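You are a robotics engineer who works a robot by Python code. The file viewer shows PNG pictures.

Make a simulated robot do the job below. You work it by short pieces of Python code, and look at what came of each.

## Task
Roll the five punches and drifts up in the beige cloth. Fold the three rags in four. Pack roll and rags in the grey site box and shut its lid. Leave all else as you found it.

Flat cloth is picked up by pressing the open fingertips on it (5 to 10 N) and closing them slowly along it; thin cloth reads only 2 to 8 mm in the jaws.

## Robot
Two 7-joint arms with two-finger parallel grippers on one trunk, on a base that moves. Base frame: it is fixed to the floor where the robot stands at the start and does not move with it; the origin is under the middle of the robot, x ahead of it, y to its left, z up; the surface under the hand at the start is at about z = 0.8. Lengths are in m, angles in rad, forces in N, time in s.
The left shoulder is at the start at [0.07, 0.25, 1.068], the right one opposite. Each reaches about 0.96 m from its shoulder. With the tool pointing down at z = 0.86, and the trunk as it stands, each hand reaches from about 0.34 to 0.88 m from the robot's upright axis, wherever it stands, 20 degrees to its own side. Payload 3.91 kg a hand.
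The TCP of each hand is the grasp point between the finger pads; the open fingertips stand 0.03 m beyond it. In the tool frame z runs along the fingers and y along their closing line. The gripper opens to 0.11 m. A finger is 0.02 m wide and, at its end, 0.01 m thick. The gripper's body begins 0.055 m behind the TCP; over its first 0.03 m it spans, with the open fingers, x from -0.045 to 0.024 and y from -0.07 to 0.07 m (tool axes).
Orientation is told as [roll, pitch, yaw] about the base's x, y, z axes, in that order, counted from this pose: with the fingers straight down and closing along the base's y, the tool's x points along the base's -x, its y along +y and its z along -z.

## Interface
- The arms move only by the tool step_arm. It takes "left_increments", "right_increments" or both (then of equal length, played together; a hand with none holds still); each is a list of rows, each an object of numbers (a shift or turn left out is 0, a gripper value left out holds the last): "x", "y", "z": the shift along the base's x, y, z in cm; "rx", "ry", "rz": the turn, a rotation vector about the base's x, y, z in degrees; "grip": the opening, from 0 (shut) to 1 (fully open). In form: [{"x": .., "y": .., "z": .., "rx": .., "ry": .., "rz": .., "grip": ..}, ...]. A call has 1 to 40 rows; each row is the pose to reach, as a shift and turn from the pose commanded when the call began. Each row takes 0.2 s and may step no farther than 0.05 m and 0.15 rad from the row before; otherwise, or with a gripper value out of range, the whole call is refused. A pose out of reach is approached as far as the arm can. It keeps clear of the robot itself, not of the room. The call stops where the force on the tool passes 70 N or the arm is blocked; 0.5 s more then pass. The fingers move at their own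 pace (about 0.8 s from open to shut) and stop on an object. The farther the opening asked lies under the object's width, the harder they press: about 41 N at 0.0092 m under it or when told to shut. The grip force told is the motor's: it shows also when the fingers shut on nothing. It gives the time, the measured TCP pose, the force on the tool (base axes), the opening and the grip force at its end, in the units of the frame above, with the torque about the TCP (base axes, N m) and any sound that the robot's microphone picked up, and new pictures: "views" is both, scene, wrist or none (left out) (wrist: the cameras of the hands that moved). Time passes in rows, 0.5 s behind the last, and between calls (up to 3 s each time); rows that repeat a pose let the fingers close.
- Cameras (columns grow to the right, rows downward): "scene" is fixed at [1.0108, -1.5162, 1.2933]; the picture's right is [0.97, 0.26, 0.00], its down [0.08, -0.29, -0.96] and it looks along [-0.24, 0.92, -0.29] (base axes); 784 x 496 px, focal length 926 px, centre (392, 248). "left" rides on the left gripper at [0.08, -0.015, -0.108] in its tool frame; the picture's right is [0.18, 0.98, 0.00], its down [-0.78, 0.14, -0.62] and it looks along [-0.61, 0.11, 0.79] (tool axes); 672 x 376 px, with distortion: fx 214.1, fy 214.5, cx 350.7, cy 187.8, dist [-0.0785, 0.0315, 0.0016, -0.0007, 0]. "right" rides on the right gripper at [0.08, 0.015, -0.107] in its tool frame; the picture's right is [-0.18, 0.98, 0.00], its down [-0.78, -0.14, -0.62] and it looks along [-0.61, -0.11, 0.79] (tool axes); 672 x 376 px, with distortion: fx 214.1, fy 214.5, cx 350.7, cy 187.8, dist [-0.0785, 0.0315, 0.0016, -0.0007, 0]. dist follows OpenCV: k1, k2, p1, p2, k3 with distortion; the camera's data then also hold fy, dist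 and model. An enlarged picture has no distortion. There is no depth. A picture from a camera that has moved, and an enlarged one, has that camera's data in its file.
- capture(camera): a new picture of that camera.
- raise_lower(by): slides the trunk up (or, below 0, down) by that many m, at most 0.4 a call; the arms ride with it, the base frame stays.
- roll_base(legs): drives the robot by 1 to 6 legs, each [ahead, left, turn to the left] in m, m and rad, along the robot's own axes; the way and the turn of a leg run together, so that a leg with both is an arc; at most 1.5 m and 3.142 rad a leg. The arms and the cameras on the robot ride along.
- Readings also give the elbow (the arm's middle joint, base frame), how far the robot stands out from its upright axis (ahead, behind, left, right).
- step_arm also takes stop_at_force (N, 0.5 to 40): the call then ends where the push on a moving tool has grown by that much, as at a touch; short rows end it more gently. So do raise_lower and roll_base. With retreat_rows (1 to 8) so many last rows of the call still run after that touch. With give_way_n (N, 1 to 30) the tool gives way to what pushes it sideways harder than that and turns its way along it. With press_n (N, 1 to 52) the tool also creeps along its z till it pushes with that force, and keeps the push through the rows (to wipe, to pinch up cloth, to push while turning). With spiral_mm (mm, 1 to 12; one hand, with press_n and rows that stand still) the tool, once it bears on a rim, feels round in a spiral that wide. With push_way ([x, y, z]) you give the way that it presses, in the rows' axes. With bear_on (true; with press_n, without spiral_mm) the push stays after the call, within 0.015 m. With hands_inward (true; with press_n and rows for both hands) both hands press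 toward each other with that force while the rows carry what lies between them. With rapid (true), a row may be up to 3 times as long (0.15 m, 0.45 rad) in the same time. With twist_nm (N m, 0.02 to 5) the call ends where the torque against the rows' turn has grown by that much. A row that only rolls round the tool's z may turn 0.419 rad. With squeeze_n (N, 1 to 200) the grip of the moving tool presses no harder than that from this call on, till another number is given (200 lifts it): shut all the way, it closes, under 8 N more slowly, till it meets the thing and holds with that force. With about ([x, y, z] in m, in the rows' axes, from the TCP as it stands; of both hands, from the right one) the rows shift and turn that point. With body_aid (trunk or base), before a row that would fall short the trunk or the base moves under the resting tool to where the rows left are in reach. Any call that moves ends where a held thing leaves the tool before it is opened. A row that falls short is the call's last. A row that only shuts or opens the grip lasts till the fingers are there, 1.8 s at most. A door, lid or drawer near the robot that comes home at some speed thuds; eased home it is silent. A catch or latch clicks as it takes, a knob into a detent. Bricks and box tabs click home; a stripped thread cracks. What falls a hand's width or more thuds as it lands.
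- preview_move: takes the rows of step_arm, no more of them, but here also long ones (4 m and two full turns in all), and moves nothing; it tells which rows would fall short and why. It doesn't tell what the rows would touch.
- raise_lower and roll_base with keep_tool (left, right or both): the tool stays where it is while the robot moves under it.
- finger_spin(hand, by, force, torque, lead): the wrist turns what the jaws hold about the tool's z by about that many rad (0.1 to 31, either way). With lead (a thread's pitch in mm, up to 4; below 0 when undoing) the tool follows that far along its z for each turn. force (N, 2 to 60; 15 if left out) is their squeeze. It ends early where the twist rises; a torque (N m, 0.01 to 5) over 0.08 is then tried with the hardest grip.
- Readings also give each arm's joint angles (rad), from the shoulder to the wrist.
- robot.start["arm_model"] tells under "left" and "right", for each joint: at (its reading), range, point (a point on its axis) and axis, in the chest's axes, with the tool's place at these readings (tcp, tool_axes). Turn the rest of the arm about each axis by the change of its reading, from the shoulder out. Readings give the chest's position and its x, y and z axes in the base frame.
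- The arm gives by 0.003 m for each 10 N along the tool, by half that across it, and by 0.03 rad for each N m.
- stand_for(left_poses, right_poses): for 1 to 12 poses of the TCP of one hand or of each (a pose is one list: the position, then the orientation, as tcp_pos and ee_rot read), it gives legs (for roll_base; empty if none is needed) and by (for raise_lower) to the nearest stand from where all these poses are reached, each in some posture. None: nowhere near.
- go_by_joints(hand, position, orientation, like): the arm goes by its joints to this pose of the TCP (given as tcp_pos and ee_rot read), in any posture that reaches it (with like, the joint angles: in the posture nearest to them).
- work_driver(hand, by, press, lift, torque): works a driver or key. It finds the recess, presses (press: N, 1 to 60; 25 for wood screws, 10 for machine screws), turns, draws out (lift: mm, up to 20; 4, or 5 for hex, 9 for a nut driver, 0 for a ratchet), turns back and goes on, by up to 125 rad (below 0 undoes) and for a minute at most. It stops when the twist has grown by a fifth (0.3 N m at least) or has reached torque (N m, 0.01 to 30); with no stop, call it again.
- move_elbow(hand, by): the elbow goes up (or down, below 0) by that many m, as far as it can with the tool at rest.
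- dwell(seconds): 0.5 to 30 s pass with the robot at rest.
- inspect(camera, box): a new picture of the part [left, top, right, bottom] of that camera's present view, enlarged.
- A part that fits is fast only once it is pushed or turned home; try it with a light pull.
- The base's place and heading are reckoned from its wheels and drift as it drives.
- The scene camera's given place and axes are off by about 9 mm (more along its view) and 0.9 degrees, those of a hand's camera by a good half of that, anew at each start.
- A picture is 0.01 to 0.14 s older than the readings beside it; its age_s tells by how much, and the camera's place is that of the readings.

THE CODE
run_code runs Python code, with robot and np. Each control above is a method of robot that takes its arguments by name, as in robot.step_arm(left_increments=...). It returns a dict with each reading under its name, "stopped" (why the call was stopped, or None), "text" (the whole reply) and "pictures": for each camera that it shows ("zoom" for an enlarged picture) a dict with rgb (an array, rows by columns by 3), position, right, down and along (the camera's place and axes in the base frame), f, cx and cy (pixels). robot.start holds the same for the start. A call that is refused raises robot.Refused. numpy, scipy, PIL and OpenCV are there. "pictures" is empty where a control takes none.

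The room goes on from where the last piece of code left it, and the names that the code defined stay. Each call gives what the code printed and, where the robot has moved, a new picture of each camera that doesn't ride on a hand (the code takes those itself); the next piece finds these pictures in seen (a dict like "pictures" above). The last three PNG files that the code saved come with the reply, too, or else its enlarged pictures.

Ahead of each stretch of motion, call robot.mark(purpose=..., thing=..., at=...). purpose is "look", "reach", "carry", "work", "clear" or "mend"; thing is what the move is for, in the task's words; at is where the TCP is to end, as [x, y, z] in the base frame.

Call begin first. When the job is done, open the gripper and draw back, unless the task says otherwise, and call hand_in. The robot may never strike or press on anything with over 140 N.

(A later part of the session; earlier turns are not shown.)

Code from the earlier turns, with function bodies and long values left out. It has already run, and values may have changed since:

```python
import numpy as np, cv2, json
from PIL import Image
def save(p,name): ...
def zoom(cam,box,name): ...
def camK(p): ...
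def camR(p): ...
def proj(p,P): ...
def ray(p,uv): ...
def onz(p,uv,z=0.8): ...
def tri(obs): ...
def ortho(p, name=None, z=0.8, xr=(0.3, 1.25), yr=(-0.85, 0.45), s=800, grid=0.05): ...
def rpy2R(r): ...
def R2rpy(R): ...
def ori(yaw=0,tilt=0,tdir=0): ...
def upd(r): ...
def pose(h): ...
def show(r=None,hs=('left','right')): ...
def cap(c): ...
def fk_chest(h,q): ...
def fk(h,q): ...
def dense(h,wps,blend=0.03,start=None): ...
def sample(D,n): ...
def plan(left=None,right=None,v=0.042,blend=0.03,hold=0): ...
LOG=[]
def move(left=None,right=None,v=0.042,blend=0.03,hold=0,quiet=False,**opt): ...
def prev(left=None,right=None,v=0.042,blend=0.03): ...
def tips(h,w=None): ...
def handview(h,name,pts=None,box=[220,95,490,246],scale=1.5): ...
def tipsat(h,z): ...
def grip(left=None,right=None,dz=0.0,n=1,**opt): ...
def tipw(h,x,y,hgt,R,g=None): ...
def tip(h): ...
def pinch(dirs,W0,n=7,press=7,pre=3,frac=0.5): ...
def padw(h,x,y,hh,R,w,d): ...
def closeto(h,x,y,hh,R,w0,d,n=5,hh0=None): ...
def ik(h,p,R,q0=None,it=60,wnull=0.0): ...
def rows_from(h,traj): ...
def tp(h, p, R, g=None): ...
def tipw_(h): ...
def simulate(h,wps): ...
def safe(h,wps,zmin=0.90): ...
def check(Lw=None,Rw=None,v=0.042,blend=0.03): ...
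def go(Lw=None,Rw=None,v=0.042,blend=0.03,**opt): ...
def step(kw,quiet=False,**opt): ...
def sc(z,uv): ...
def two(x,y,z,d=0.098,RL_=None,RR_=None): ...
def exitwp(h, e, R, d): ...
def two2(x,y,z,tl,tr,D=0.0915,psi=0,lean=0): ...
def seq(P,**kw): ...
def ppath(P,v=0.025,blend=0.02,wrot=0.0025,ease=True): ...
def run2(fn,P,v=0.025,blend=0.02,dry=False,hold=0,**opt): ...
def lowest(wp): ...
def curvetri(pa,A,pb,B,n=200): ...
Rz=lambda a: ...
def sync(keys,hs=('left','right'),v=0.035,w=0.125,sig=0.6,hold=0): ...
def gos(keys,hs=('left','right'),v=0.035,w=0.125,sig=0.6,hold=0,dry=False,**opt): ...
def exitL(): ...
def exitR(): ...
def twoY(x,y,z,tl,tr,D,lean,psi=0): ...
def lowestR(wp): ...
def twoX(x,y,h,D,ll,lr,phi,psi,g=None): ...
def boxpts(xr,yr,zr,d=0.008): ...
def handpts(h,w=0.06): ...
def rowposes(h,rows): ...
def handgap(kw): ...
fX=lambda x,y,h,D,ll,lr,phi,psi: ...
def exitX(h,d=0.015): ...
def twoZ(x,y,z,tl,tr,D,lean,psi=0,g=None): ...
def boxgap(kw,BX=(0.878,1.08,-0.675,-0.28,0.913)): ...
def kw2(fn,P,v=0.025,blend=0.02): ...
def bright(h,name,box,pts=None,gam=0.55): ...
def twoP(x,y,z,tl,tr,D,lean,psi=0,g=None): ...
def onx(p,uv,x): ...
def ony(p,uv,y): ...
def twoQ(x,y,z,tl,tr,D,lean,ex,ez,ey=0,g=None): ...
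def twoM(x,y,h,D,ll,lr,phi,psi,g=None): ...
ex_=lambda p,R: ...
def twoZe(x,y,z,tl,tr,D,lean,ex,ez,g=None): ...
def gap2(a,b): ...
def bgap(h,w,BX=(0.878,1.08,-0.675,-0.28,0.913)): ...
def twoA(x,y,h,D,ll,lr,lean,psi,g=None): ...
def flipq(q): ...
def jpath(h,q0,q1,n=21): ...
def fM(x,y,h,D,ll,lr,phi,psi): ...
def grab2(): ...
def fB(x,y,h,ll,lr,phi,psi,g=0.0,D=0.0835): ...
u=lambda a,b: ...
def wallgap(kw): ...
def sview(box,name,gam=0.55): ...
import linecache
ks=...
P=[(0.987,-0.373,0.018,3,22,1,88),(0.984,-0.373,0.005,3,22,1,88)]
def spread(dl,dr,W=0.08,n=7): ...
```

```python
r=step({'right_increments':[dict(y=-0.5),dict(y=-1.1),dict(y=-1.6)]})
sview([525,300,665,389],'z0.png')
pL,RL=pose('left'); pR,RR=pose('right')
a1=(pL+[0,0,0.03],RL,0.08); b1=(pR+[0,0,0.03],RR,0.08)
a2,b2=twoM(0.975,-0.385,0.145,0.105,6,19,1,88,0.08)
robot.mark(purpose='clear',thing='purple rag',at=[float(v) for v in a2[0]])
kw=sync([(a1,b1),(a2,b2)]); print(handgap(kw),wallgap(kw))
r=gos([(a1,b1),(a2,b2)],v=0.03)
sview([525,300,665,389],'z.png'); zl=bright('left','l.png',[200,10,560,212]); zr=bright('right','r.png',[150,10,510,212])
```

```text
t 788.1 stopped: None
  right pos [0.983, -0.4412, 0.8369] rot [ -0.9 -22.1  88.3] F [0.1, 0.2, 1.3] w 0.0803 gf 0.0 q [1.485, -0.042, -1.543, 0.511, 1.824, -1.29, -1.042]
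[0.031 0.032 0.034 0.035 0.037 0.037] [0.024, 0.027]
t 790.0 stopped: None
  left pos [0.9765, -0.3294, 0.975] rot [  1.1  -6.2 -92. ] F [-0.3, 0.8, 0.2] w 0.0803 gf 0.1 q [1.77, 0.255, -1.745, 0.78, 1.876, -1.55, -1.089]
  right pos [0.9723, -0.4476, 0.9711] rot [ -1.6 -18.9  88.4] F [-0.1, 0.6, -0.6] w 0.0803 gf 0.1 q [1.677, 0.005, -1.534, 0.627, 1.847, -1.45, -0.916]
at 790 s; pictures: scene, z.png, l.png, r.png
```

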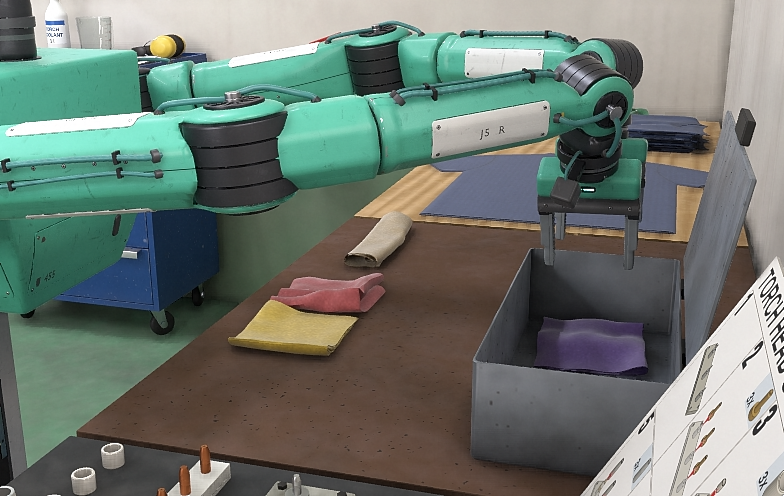

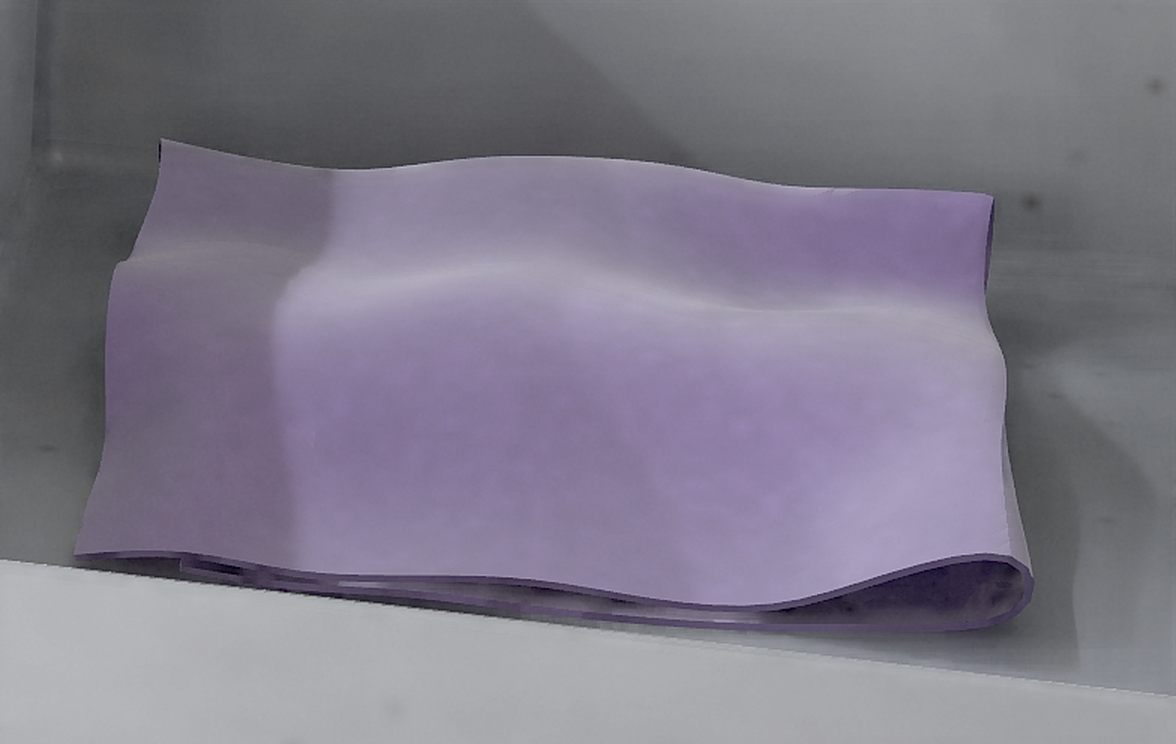

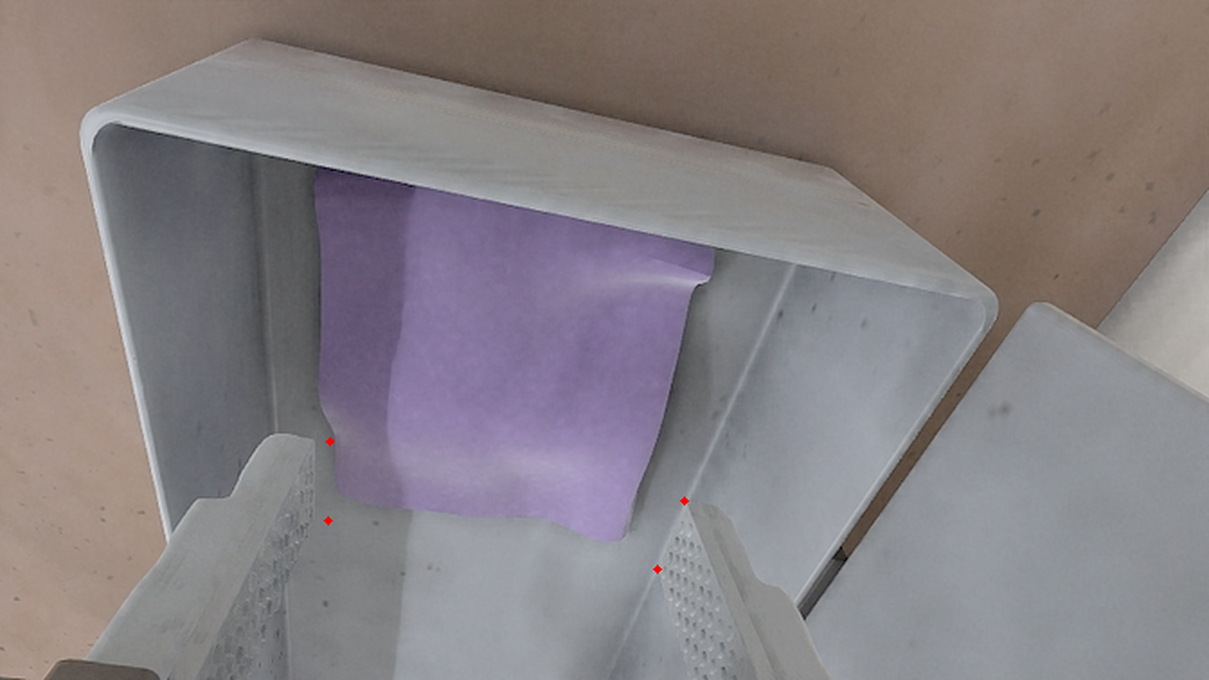

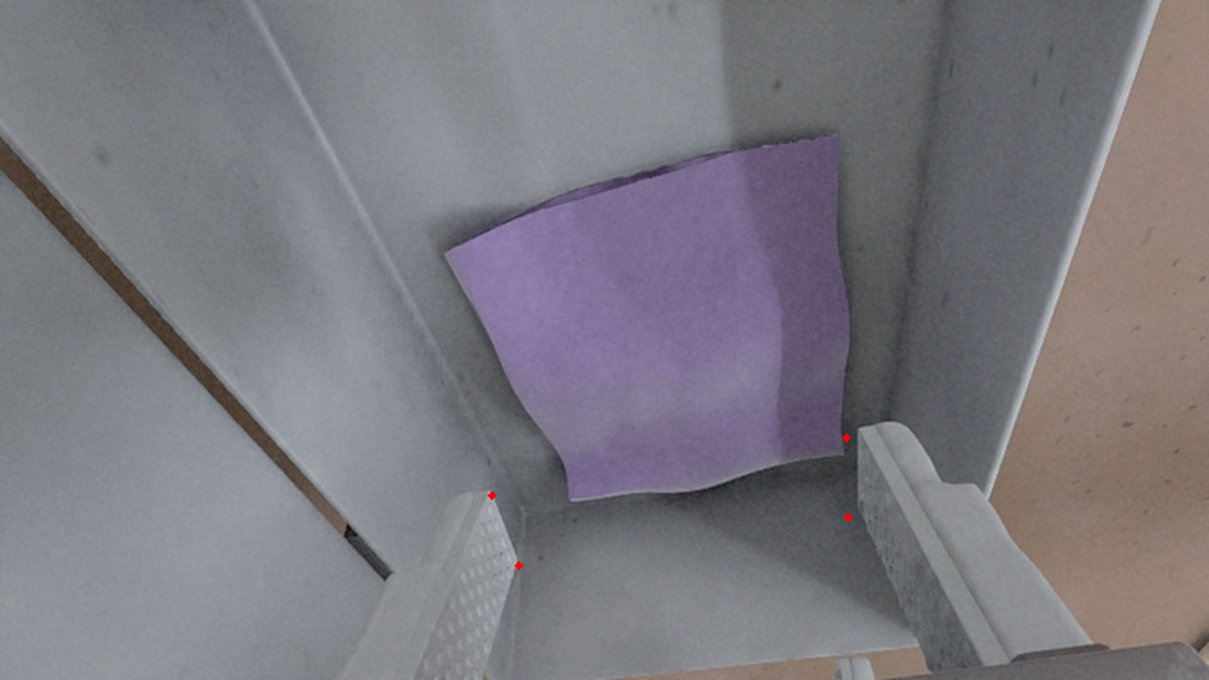

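```python
print('purple',onz(zr,[u(446,254),u(837,136),u(843,453),u(571,500)],0.812).round(3).tolist())
k1=twoM(0.80,-0.33,0.16,0.10,11,15,0,88,0.08); k2=twoM(0.60,-0.25,0.09,0.095,13,13,0,88,0.08)
kw=sync([k1,k2],v=0.04); print(handgap(kw),wallgap(kw))
gos([k1,k2],v=0.04,dry=True)
k3=twoM(0.585,-0.25,0.005,0.086,13,13,0,88,0.08)
gos([k1,k2,k3],v=0.04,dry=True)
for i,h in enumerate(('left','right')):
    o=simulate(h,[k1[i],k2[i],k3[i]]); print(h,o[-1][2].round(3))
```

```text
purple [[1.05, -0.44, 0.812], [0.915, -0.447, 0.812], [0.913, -0.307, 0.812], [1.05, -0.306, 0.812]]
[0.037 0.036 0.035 0.035 0.034 0.033 0.032 0.031 0.03  0.03  0.029 0.029] [0.037, 0.032]
12 rows every row is in reach [(True, np.float64(1.107)), (True, np.float64(1.113))]
15 rows every row is in reach [(True, np.float64(1.084)), (True, np.float64(1.098))]
left [[ 0.252 -0.301  1.072]
 [ 0.252 -0.225  1.071]
 [ 0.288 -0.111  1.076]
 [ 0.391  0.15   1.084]
 [ 0.466  0.059  1.063]
 [ 0.588 -0.158  1.021]
 [ 0.588 -0.17   0.968]]
right [[ 0.253 -0.65   1.072]
 [ 0.253 -0.725  1.072]
 [ 0.372 -0.723  1.081]
 [ 0.651 -0.697  1.098]
 [ 0.642 -0.58   1.073]
 [ 0.582 -0.342  1.018]
 [ 0.582 -0.33   0.964]]
at 790 s; pictures: scene
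```

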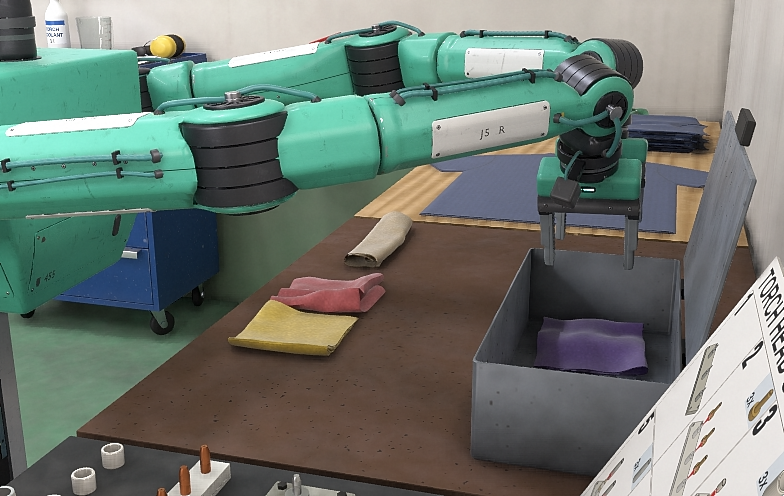

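```python
robot.mark(purpose='reach',thing='pink rag',at=[float(v) for v in k2[0][0]])
r=gos([k1,k2],v=0.04)
zl=bright('left','l.png',[180,20,520,210],gam=0.7); zr=bright('right','r.png',[180,20,520,210],gam=0.7); zs=sview([255,240,405,335],'z.png',0.8)
```

```text
t 793.4 stopped: None
  left pos [0.6022, -0.1952, 0.9207] rot [  0.3 -13.  -92. ] F [-0.2, 0.9, 0.4] w 0.0803 gf 0.1 q [1.871, 1.262, -1.798, 2.286, 1.798, -1.367, -0.607]
  right pos [0.5985, -0.304, 0.9177] rot [  0.5 -13.2  88. ] F [-0.1, 0.4, -0.3] w 0.0803 gf 0.0 q [1.751, 0.019, -1.653, 1.798, 1.681, -1.227, 0.236]
at 793 s; pictures: scene, l.png, r.png, z.png
```

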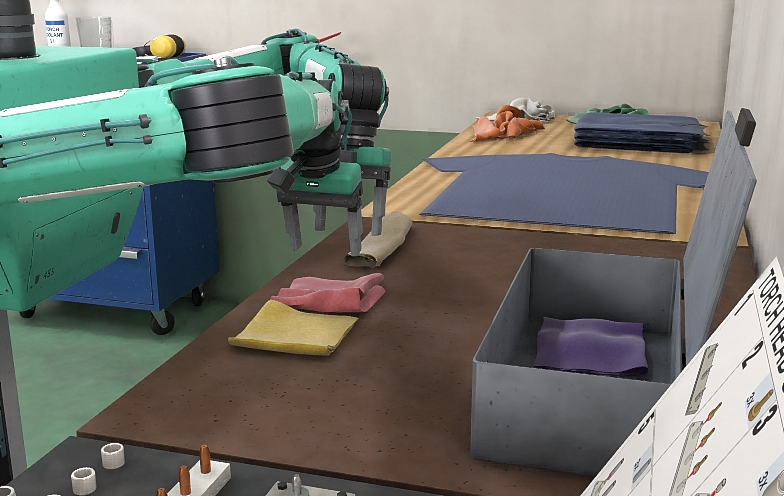

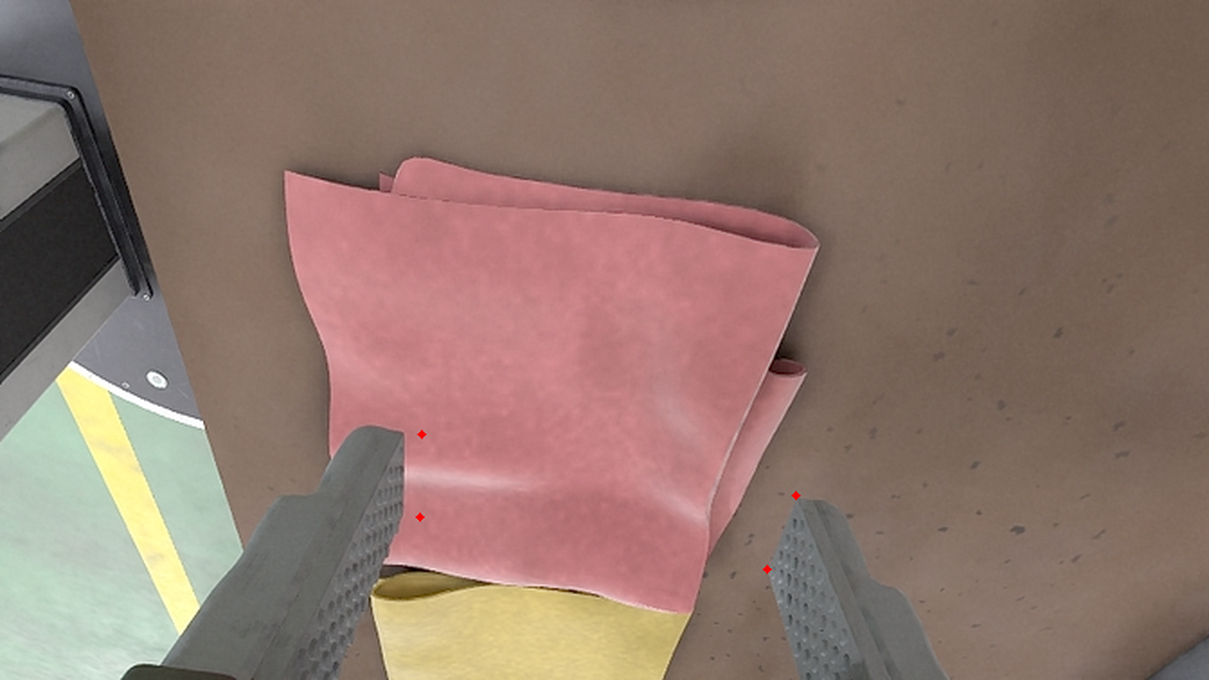

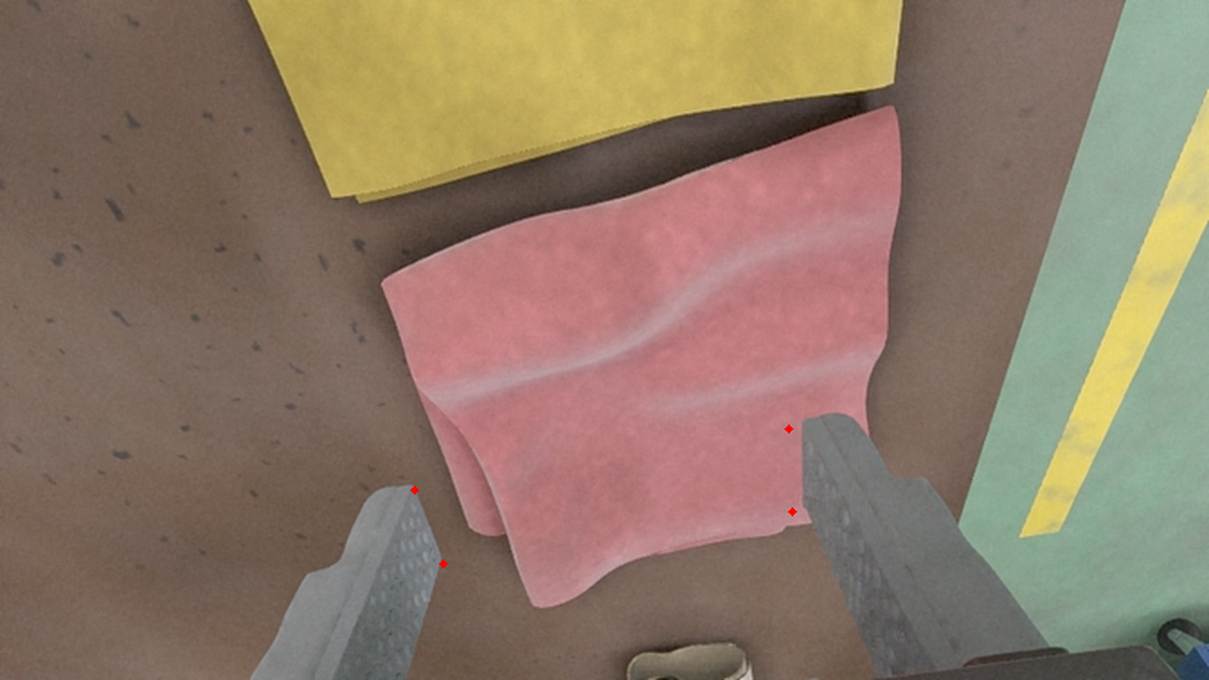

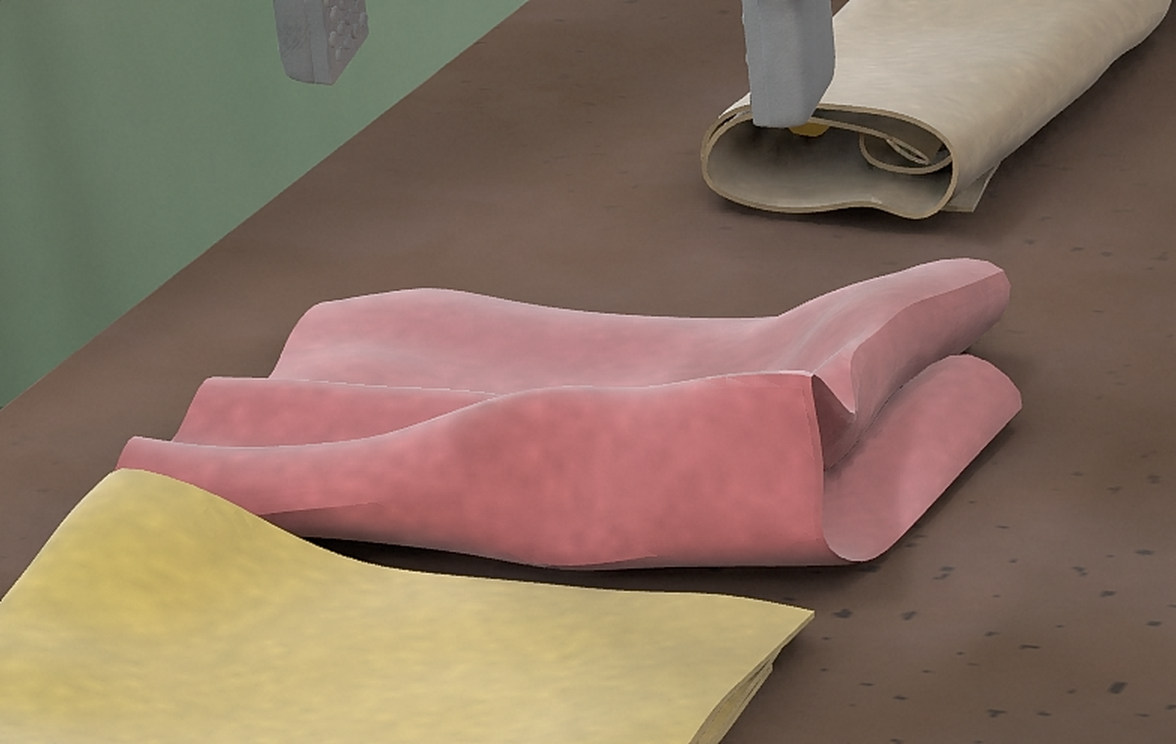

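```python
for n,a,b in(('top tube end',(818,245),(540,604)),('bottom tube end',(803,370),(476,528)),('spine +x',(692,612),(383,283))):
    print(n,tri([(zl,u(*a)),(zr,u(*b))]))
print('top near corner',onz(zl,[u(286,172),u(415,158),u(380,175),u(600,183),u(330,380)],0.815).round(3).tolist())
print('spine',onz(zr,[u(893,107),u(650,187),u(885,340)],0.82).round(3).tolist())
print('yellow',onz(zr,[u(332,196),u(893,83)],0.812).round(3).tolist())
a=ortho(cap('left'),None,z=0.812,xr=(0.46,0.70),yr=(-0.40,-0.12),s=2600,grid=0.02); b=ortho(cap('right'),None,z=0.812,xr=(0.46,0.70),yr=(-0.40,-0.12),s=2600,grid=0.02)
Image.fromarray(np.hstack([a,b])).save('o.png')
```

```text
top tube end (array([ 0.6508, -0.1738,  0.8115]), [0.0016289543379884744, 0.001628954337988457])
bottom tube end (array([ 0.6639, -0.2159,  0.8027]), [0.0007856840062441639, 0.0007856840062441812])
spine +x (array([ 0.651 , -0.3227,  0.8194]), [0.002055703814060036, 0.0020557038140603012])
top near corner [[0.516, -0.176, 0.815], [0.548, -0.168, 0.815], [0.539, -0.173, 0.815], [0.593, -0.166, 0.815], [0.517, -0.236, 0.815]]
spine [[0.521, -0.335, 0.82], [0.577, -0.33, 0.82], [0.517, -0.275, 0.82]]
yellow [[0.654, -0.343, 0.812], [0.519, -0.337, 0.812]]
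at 793 s; pictures: o.png
```

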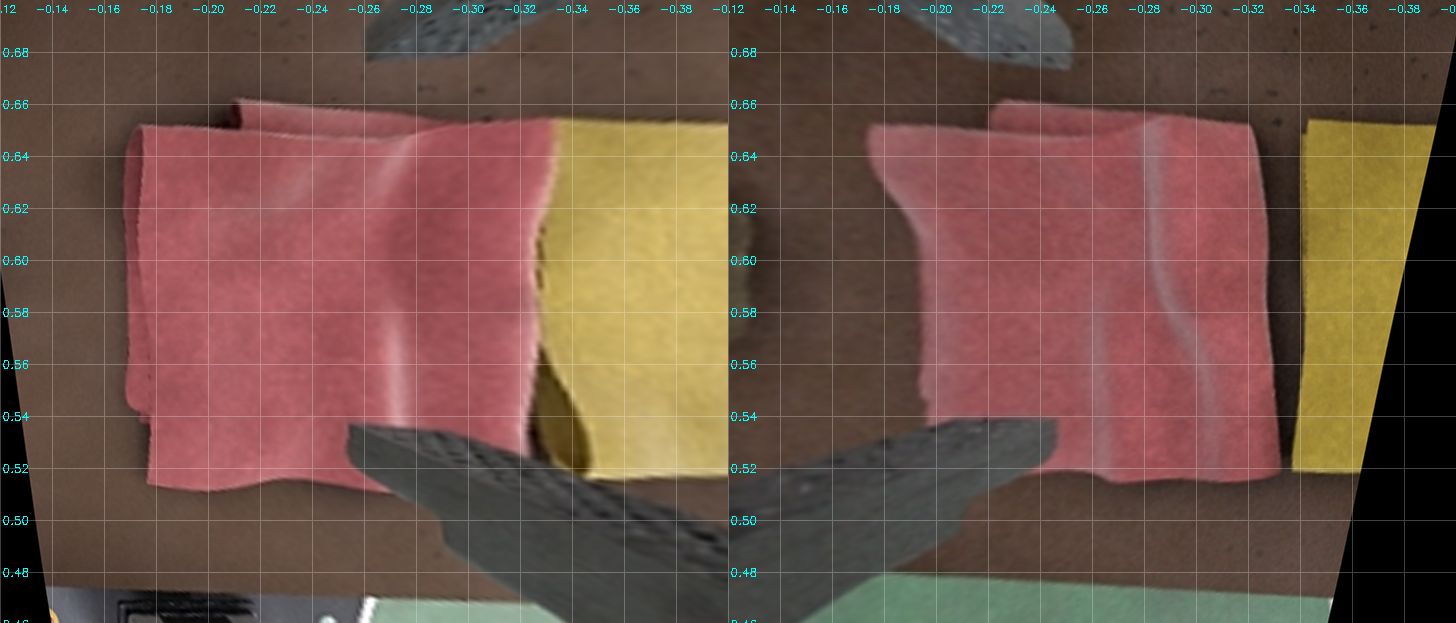

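```python
W0=0.075
ka=twoM(0.594,-0.252,0.042,0.086,21,5,0,88,W0); kb=twoM(0.594,-0.266,0.012,0.083,22,4,0,88,W0)
print(gap2(*ka),gap2(*kb),lowest(kb[0]))
X=handpts('left')@kb[0][1].T+kb[0][0]; m=X[:,1]>-0.11; print('left cam lowest over roll',X[m][:,2].min().round(3))
robot.mark(purpose='reach',thing='pink rag',at=[float(v) for v in kb[0][0]])
r=gos([ka,kb],v=0.015)
zl=bright('left','l.png',[180,20,520,210],gam=0.7); zr=bright('right','r.png',[180,20,520,210],gam=0.7); zs=sview([255,240,405,335],'z.png',0.8)
```

```text
0.021 0.018 [0.884 0.94  0.81 ]
left cam lowest over roll 0.891
t 795.5 stopped: None
  left pos [0.5951, -0.2135, 0.8421] rot [  0.1 -22.2 -92.2] F [-0.6, 0.9, 0.8] w 0.0753 gf 0.0 q [1.674, 1.292, -1.855, 2.286, 1.71, -1.101, -0.686]
  right pos [0.5925, -0.3106, 0.8409] rot [-0.5 -4.1 88.2] F [0.0, 0.1, 1.9] w 0.0753 gf 0.0 q [1.703, -0.065, -1.791, 1.752, 1.63, -1.255, 0.262]
at 795 s; pictures: scene, l.png, r.png, z.png
```

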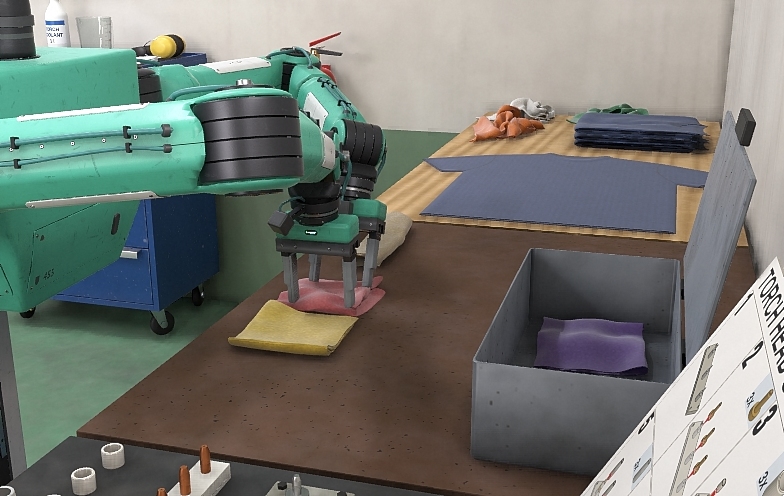

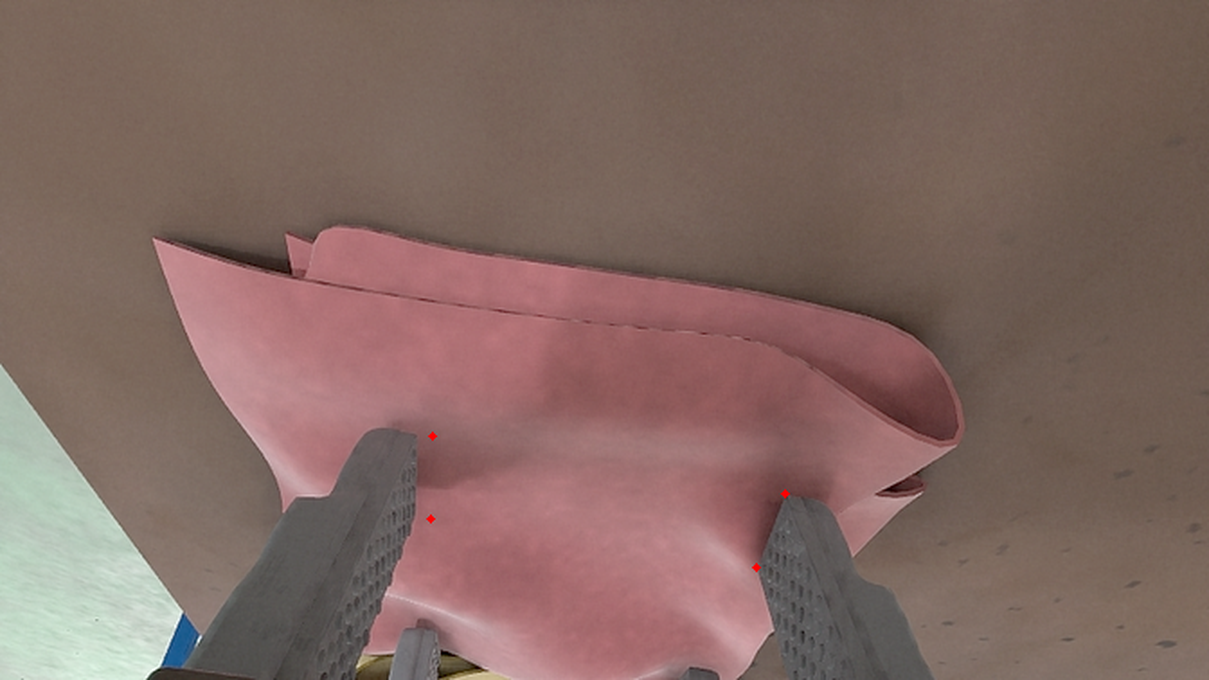

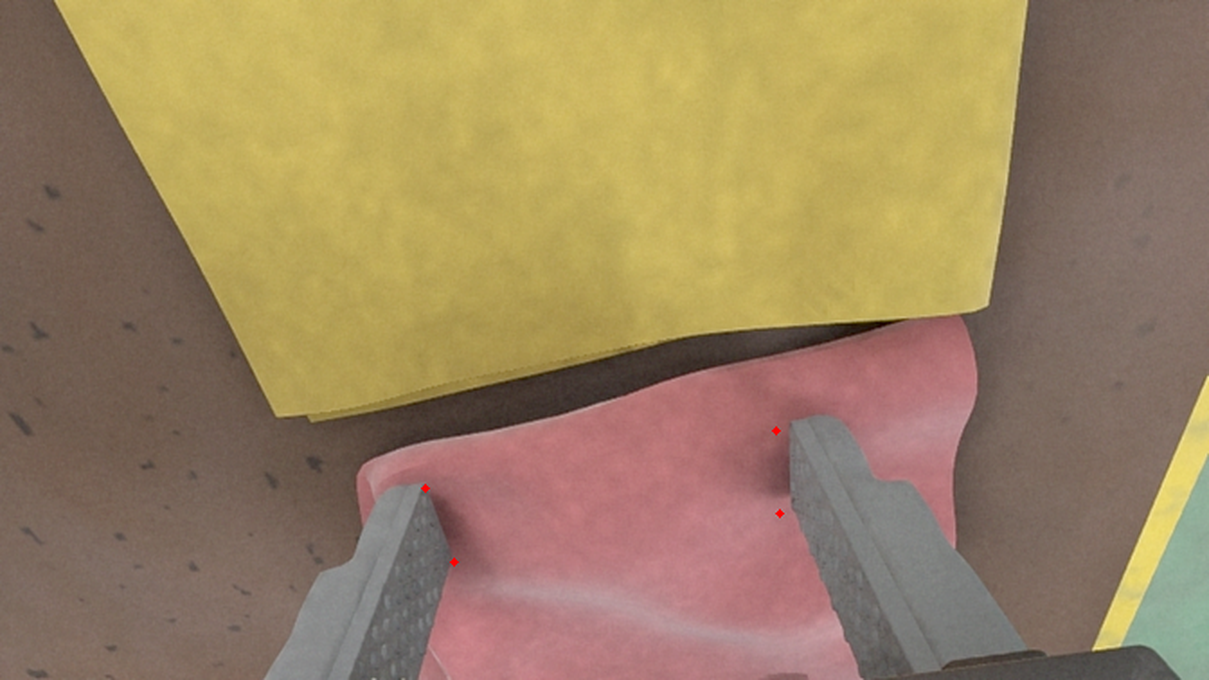

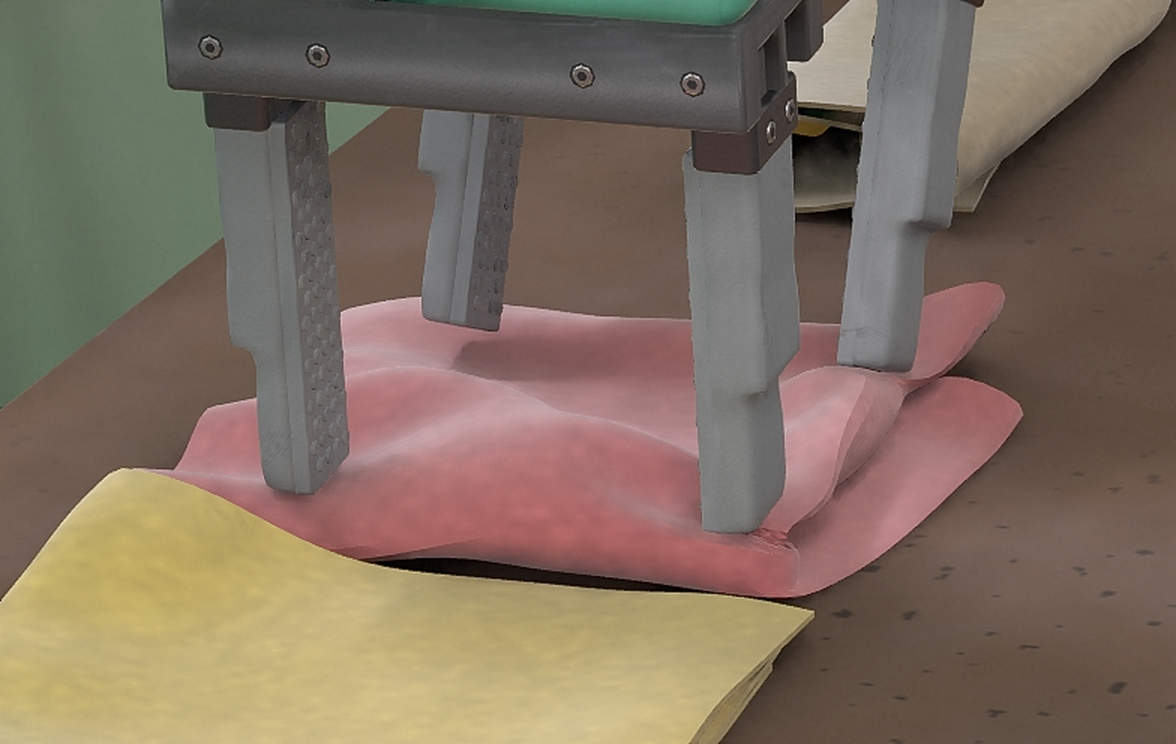

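```python
def pinch2(W0,n=5,press=7,pre=3):
    rows=[dict(grip=W0/0.11)]*pre+[dict(grip=float(W0*(1-k/n)/0.11)) for k in range(1,n+1)]; rows+=[rows[-1]]*2
    return step({'left_increments':rows,'right_increments':rows},press_n=press,push_way=[0,0,-1])
r=pinch2(W0)
zl=bright('left','l.png',[180,20,520,210],gam=0.7); zr=bright('right','r.png',[180,20,520,210],gam=0.7); zs=sview([255,240,405,335],'z.png',0.8)
```

```text
t 808.8 stopped: None
  left pos [0.5959, -0.2136, 0.8388] rot [  0.  -22.2 -91.8] F [0.6, -0.7, 5.6] w 0.0062 gf 23.7 q [1.655, 1.288, -1.845, 2.281, 1.703, -1.096, -0.681]
  right pos [0.5918, -0.3093, 0.8345] rot [-0.2 -3.9 88.3] F [-0.7, 3.0, 7.2] w 0.0081 gf 7.9 q [1.688, -0.072, -1.796, 1.742, 1.625, -1.257, 0.255]
at 809 s; pictures: scene, l.png, r.png, z.png
```

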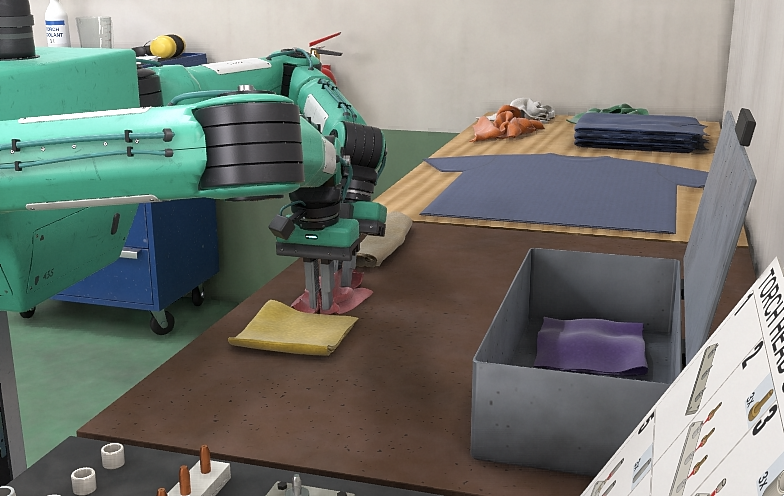

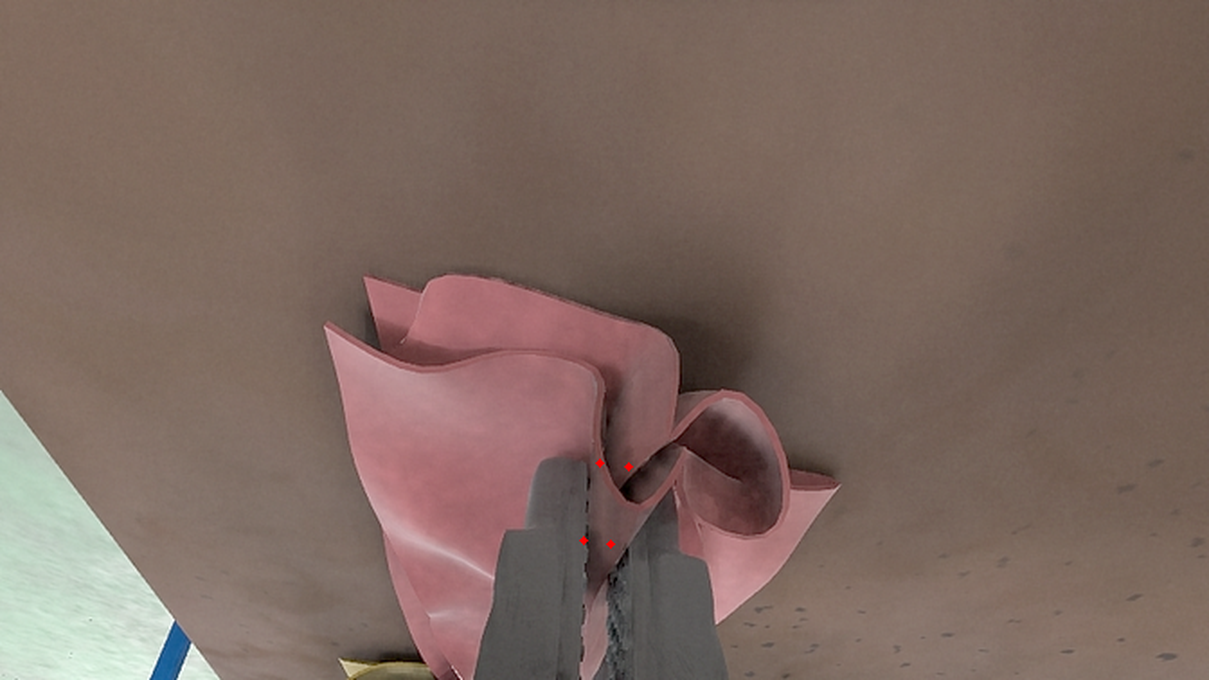

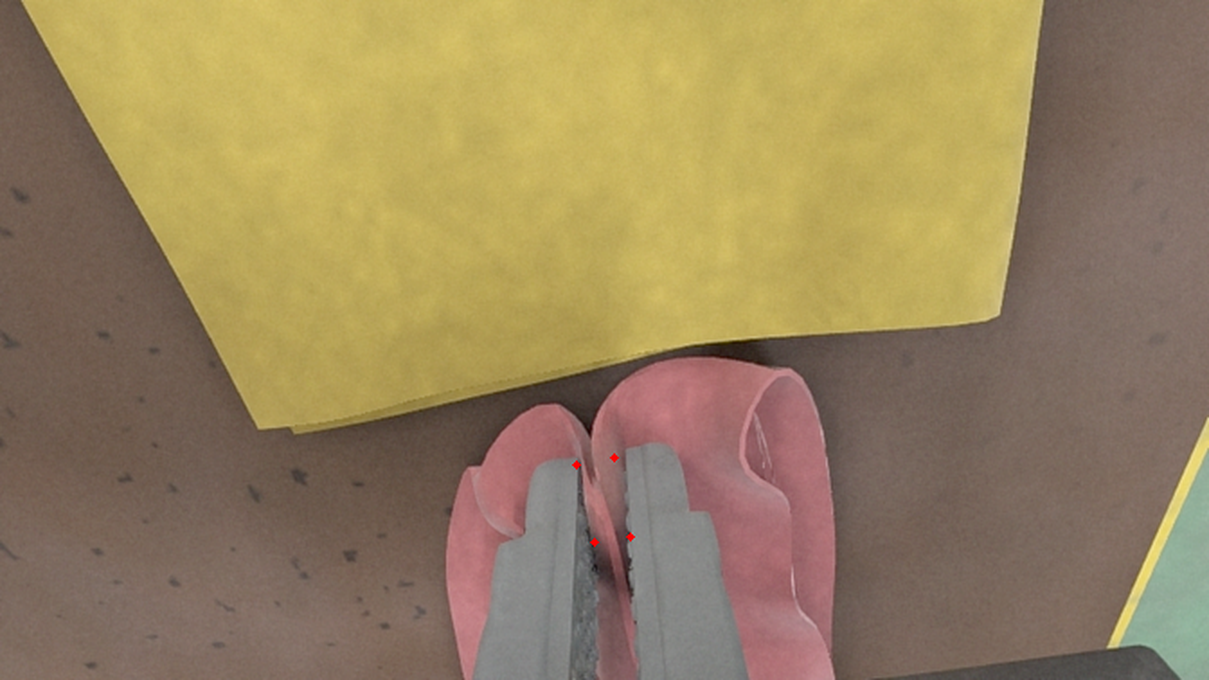

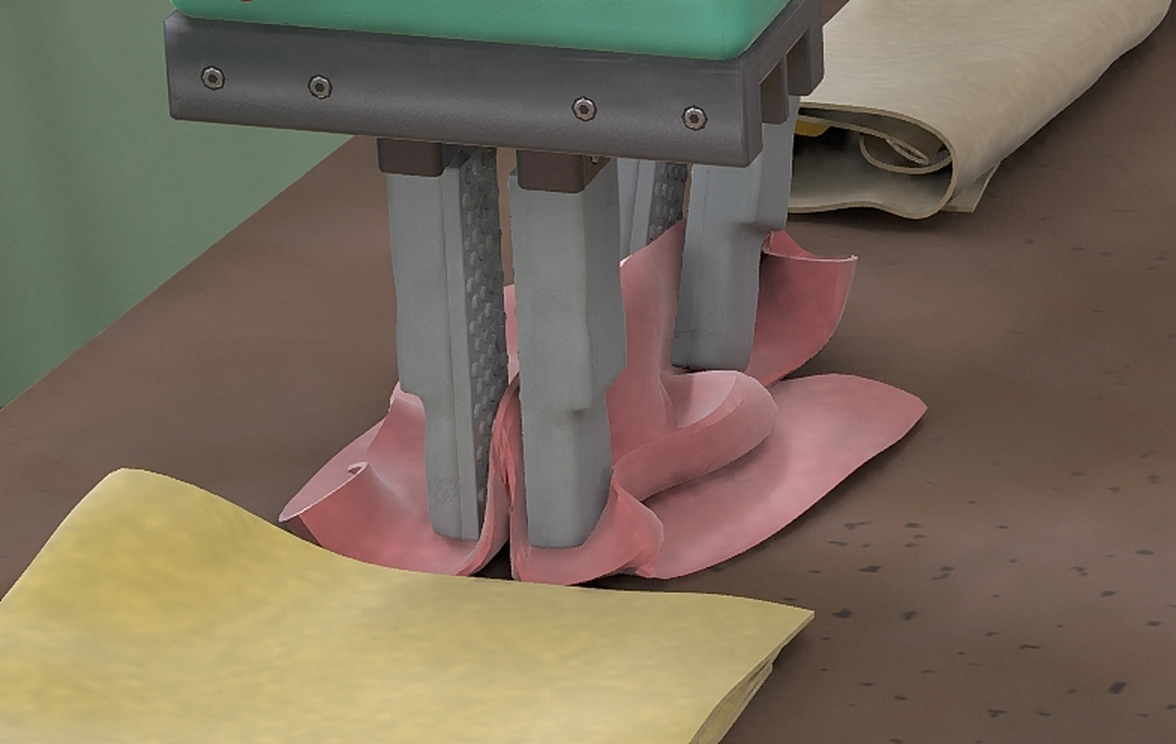

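```python
fS,Plast=grab2(); print(Plast)
robot.mark(purpose='carry',thing='pink rag',at=[0.596,-0.214,0.885])
P=[Plast,(Plast[0],Plast[1]+0.003,Plast[2]+0.045,0,0)]
r=run2(fS,P,v=0.012); Plast=P[-1]
zl=bright('left','l.png',[180,20,520,210],gam=0.7); zr=bright('right','r.png',[180,20,520,210],gam=0.7); zs=sview([255,230,405,325],'z.png',0.8)
```

```text
(np.float64(0.5937632830889596), np.float64(-0.2661053389378467), np.float64(0.8077997725657597), 0, 0)
t 810.5 stopped: None
  left pos [0.5953, -0.2106, 0.8812] rot [ -0.2 -22.2 -92.2] F [-0.2, 0.0, -0.4] w 0.0047 gf 41.1 q [1.716, 1.307, -1.775, 2.292, 1.798, -1.19, -0.686]
  right pos [0.5925, -0.3069, 0.8764] rot [-0.1 -3.7 88.2] F [-0.3, 1.5, -0.2] w 0.005 gf 41.0 q [1.735, -0.063, -1.726, 1.742, 1.686, -1.318, 0.244]
at 810 s; pictures: scene, l.png, r.png, z.png
```

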